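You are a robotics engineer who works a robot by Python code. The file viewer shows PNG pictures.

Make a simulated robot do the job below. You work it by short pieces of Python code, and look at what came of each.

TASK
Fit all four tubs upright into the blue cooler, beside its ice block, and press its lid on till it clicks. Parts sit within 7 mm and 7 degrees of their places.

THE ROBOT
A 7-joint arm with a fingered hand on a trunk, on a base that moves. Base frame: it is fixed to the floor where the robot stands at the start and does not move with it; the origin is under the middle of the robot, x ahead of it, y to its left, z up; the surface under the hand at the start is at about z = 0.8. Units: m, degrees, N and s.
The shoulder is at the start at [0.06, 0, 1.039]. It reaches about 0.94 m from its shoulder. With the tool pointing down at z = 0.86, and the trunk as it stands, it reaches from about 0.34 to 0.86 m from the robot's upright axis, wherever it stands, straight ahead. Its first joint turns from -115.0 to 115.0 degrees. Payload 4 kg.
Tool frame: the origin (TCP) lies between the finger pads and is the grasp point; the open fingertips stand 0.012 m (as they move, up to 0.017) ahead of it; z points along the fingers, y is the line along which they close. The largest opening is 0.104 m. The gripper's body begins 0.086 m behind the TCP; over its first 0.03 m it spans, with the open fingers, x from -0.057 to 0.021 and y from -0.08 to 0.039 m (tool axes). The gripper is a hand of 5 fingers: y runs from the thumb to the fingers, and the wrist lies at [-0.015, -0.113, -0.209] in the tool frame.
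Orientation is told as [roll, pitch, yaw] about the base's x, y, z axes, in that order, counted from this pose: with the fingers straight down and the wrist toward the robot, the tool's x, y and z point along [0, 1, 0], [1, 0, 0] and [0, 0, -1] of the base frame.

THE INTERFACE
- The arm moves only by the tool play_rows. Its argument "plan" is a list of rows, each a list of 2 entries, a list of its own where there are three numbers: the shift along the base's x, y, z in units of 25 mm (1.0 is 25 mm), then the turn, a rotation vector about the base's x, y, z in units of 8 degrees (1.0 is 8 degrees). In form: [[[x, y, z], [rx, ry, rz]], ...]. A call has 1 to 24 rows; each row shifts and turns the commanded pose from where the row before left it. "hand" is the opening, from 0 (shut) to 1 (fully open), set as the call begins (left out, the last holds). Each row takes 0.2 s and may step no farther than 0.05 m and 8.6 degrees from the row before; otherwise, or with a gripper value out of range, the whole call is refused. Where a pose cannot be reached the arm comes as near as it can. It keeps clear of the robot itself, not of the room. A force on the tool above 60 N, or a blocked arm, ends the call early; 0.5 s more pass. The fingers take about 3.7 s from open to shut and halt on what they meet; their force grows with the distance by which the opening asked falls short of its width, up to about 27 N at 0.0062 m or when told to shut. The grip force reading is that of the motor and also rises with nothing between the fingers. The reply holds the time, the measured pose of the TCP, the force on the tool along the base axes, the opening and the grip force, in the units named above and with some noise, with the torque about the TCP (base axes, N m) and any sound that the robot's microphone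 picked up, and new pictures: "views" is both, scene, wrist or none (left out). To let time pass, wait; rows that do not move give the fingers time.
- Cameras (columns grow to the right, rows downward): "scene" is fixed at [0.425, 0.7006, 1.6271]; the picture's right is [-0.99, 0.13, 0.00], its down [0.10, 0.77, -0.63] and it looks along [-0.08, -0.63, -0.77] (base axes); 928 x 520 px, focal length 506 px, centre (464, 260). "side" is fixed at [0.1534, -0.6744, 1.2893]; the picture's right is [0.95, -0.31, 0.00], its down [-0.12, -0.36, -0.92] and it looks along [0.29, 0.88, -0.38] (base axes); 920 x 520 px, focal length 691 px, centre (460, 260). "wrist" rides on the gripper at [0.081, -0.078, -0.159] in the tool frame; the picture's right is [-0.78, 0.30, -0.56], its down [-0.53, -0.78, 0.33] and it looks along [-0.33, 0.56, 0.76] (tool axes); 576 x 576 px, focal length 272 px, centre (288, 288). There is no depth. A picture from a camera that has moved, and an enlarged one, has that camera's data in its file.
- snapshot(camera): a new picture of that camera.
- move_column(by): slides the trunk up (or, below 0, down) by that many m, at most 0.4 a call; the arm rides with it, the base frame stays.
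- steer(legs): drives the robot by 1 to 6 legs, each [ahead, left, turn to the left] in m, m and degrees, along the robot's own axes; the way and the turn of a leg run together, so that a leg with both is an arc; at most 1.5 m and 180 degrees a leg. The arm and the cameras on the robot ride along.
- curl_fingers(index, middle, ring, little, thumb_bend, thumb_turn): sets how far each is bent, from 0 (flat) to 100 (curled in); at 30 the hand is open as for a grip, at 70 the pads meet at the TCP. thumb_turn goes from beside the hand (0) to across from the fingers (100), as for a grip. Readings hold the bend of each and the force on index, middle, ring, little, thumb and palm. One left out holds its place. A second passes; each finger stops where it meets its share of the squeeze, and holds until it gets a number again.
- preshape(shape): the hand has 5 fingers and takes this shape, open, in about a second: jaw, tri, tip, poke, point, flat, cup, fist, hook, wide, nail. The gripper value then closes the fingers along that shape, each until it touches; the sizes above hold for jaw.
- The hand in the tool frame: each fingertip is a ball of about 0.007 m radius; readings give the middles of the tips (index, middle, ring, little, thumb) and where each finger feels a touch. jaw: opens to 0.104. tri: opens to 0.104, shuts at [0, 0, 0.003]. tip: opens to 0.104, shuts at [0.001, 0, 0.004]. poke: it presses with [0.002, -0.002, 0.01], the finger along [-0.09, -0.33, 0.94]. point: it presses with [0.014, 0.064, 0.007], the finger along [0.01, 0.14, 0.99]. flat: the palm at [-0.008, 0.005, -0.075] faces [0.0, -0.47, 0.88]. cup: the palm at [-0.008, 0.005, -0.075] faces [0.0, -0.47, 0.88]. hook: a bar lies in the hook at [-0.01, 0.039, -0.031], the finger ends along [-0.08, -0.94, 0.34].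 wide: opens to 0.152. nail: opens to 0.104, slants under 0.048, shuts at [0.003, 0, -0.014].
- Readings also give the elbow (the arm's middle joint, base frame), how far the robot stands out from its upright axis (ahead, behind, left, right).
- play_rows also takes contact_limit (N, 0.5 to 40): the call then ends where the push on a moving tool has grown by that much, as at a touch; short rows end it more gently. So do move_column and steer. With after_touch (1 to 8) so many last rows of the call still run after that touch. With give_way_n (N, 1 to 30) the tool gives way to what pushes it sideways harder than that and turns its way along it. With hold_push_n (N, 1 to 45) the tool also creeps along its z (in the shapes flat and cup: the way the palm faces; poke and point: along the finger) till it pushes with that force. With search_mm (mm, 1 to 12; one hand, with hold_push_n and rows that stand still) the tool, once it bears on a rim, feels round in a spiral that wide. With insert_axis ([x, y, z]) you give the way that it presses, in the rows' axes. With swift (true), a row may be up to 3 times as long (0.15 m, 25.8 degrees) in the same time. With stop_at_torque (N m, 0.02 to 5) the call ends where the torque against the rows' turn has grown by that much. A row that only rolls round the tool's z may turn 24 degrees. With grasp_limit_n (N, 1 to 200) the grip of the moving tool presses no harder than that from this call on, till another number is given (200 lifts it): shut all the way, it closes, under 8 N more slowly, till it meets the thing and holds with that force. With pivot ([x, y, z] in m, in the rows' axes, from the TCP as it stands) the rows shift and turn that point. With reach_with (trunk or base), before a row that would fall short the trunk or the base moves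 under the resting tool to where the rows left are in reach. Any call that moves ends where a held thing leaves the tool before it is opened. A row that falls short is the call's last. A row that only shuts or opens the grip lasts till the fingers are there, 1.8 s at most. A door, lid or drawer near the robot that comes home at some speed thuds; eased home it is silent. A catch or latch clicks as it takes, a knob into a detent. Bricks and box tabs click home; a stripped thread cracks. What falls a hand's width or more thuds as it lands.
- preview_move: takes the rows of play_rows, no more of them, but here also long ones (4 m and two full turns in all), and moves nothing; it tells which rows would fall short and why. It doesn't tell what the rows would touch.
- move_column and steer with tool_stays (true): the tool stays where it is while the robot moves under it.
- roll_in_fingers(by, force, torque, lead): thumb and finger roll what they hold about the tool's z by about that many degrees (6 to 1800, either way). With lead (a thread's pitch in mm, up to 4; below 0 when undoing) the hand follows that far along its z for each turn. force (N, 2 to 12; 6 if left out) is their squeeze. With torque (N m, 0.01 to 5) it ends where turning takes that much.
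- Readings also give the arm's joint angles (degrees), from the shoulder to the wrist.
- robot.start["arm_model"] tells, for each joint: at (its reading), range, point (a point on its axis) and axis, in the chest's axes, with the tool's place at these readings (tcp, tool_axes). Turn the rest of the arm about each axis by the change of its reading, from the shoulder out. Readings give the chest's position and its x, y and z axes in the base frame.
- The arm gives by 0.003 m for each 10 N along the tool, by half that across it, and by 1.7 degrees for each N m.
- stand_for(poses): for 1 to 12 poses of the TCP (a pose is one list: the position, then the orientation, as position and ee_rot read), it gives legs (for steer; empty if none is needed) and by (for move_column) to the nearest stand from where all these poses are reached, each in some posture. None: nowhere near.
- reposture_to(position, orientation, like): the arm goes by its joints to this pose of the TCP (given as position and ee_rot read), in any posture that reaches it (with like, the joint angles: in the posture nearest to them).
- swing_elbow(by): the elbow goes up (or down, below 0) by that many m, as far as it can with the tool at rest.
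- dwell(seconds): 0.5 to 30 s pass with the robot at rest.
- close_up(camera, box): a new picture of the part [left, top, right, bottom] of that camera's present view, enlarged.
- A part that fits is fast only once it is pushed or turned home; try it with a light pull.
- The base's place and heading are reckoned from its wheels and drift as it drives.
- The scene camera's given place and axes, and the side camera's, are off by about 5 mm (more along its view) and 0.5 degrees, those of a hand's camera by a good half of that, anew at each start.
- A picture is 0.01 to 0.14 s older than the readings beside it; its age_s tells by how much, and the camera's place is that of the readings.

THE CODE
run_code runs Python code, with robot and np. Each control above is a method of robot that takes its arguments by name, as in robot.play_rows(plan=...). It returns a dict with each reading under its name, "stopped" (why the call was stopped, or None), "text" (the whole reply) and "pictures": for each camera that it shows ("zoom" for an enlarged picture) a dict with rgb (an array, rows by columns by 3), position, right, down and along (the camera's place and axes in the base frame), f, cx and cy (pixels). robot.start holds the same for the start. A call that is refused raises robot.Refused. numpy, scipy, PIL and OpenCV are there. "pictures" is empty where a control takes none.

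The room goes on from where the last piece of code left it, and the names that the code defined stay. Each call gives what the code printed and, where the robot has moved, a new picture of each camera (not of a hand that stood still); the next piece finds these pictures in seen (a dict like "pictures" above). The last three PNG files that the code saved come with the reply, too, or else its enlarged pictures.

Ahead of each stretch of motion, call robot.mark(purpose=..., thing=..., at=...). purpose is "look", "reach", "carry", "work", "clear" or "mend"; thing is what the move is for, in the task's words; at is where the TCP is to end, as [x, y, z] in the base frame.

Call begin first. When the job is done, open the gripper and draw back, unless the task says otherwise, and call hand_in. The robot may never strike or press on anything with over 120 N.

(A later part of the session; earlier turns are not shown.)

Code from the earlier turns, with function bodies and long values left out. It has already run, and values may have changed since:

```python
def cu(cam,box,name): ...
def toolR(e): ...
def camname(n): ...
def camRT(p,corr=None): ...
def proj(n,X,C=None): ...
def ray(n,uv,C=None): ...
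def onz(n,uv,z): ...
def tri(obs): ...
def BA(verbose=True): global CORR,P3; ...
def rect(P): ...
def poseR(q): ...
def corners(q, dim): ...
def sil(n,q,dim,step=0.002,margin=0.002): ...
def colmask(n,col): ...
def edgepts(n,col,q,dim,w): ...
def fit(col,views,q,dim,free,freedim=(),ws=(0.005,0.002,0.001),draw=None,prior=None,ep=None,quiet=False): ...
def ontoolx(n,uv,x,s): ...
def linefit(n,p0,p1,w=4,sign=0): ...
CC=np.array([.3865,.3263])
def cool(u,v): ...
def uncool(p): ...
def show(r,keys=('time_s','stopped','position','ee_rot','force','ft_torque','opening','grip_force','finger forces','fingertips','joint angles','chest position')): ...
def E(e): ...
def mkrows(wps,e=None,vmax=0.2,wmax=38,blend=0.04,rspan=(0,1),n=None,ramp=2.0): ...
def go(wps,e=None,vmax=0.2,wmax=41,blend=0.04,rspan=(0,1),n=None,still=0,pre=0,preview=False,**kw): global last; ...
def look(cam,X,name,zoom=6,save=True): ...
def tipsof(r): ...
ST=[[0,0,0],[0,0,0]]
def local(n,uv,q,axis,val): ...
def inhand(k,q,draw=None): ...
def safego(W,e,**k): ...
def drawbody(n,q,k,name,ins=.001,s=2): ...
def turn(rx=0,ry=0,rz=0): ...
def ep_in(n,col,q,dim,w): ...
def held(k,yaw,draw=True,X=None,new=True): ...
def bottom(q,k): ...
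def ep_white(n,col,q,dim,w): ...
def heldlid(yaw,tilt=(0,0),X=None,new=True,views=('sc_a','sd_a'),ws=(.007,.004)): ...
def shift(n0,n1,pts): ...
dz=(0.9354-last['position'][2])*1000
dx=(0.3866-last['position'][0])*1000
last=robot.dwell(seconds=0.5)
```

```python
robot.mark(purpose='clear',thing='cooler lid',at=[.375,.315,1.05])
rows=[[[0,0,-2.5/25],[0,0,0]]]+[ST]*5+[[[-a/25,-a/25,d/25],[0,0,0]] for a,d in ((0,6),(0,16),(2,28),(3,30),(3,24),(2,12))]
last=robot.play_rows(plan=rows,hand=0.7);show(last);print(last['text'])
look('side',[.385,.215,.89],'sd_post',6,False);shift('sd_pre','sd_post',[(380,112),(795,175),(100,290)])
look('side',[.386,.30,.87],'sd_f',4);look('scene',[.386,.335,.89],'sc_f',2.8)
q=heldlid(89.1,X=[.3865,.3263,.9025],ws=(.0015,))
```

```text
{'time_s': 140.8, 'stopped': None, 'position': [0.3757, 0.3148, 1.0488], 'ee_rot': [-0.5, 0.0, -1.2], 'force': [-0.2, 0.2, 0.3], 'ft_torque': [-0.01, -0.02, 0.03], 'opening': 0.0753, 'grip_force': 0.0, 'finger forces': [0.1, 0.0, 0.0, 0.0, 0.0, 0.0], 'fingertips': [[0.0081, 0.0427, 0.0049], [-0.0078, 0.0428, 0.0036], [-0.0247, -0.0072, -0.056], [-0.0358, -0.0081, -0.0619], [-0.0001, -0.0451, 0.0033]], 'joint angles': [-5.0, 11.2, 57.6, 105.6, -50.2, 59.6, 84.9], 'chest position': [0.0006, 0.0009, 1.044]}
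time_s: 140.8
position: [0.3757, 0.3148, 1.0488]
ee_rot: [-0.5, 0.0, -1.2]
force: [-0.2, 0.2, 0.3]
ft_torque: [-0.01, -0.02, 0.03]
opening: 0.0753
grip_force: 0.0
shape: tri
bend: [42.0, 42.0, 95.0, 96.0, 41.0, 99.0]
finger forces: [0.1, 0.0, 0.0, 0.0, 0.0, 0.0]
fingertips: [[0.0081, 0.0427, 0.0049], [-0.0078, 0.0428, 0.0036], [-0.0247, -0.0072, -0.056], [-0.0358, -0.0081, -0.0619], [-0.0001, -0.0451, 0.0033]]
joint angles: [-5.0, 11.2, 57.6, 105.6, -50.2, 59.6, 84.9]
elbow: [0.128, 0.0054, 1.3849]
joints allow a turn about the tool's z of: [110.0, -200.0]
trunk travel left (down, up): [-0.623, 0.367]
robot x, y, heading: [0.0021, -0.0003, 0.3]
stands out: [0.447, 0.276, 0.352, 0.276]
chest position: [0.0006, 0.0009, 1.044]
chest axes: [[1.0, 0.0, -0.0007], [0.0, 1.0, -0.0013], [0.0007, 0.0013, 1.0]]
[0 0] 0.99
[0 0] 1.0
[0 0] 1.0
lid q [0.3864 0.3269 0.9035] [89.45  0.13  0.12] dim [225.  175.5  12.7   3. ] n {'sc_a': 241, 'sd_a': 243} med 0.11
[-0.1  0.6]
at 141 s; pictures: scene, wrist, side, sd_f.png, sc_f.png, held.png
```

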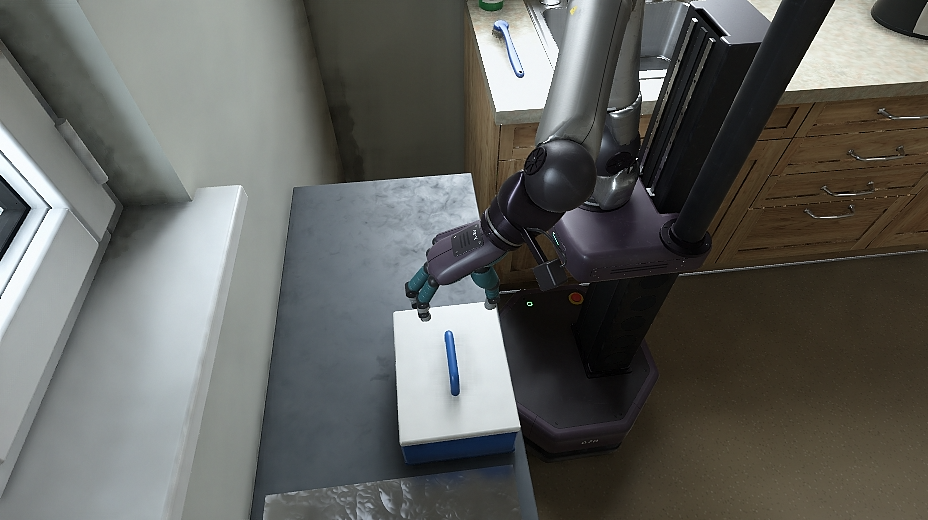

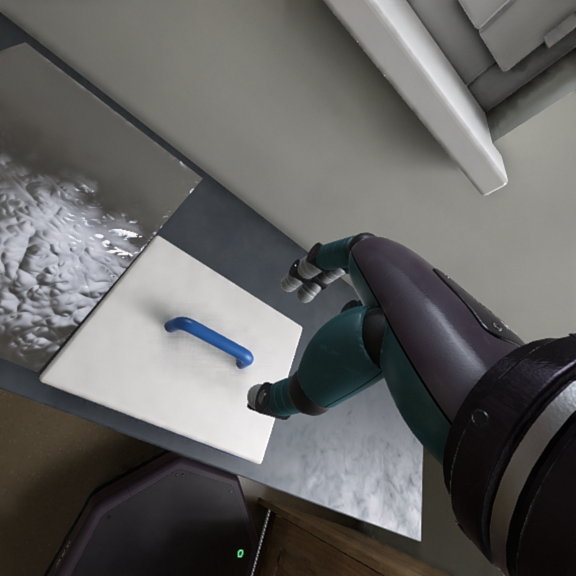

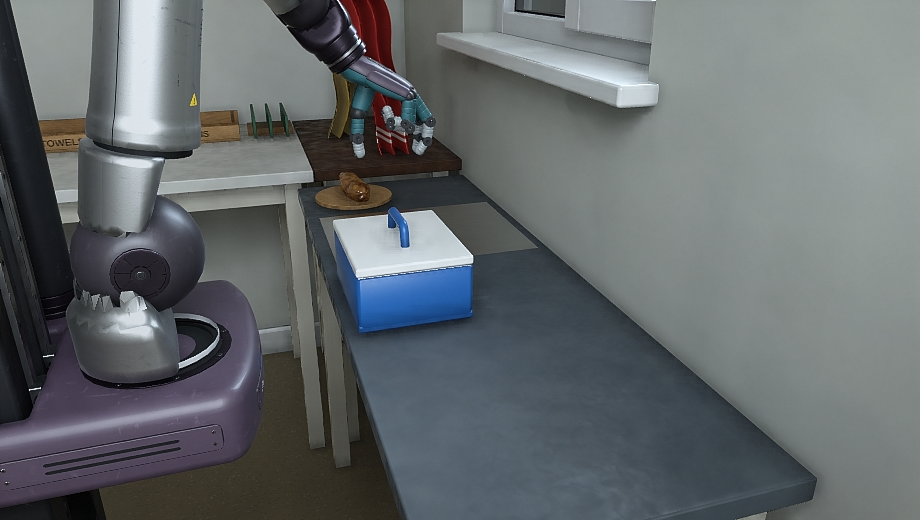

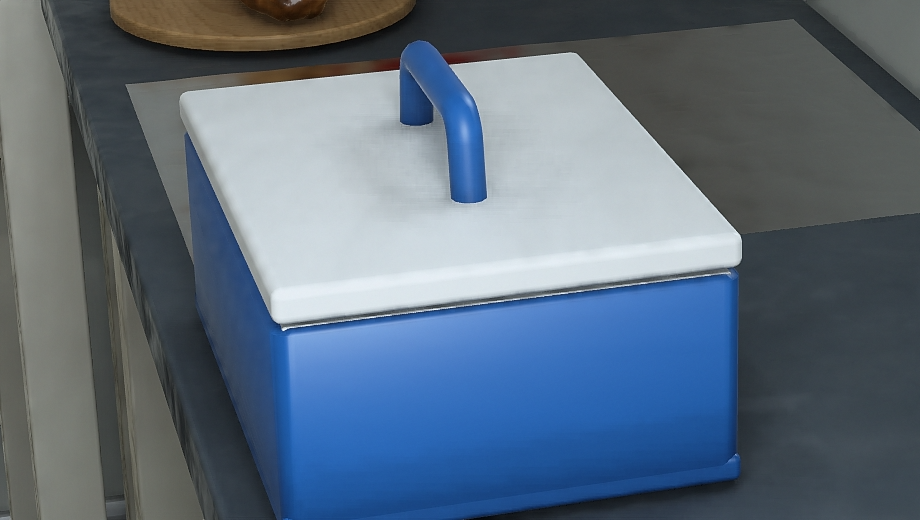

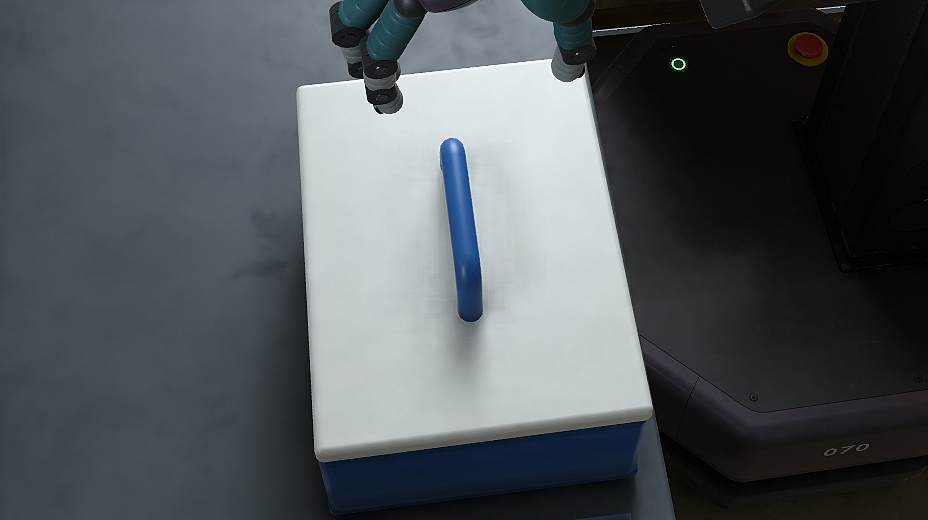

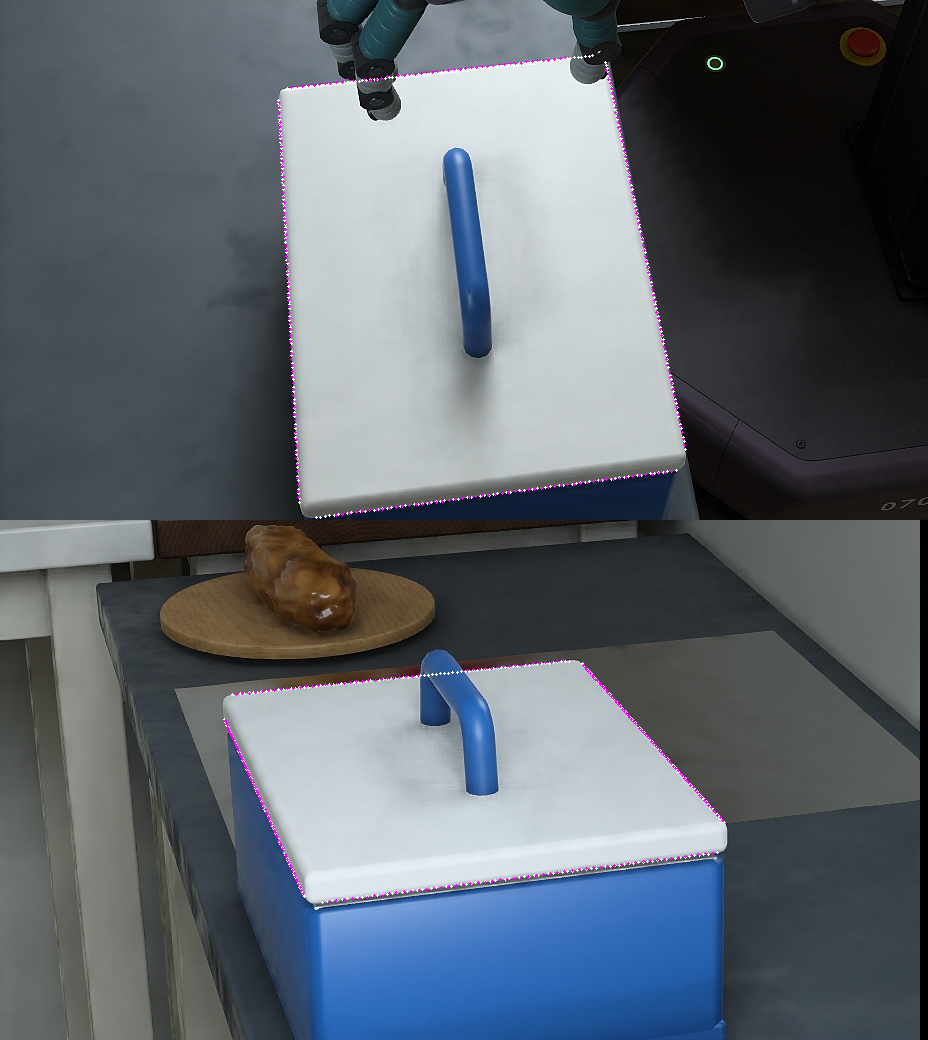

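Request:
hand_in()

```text
Handed in.
```

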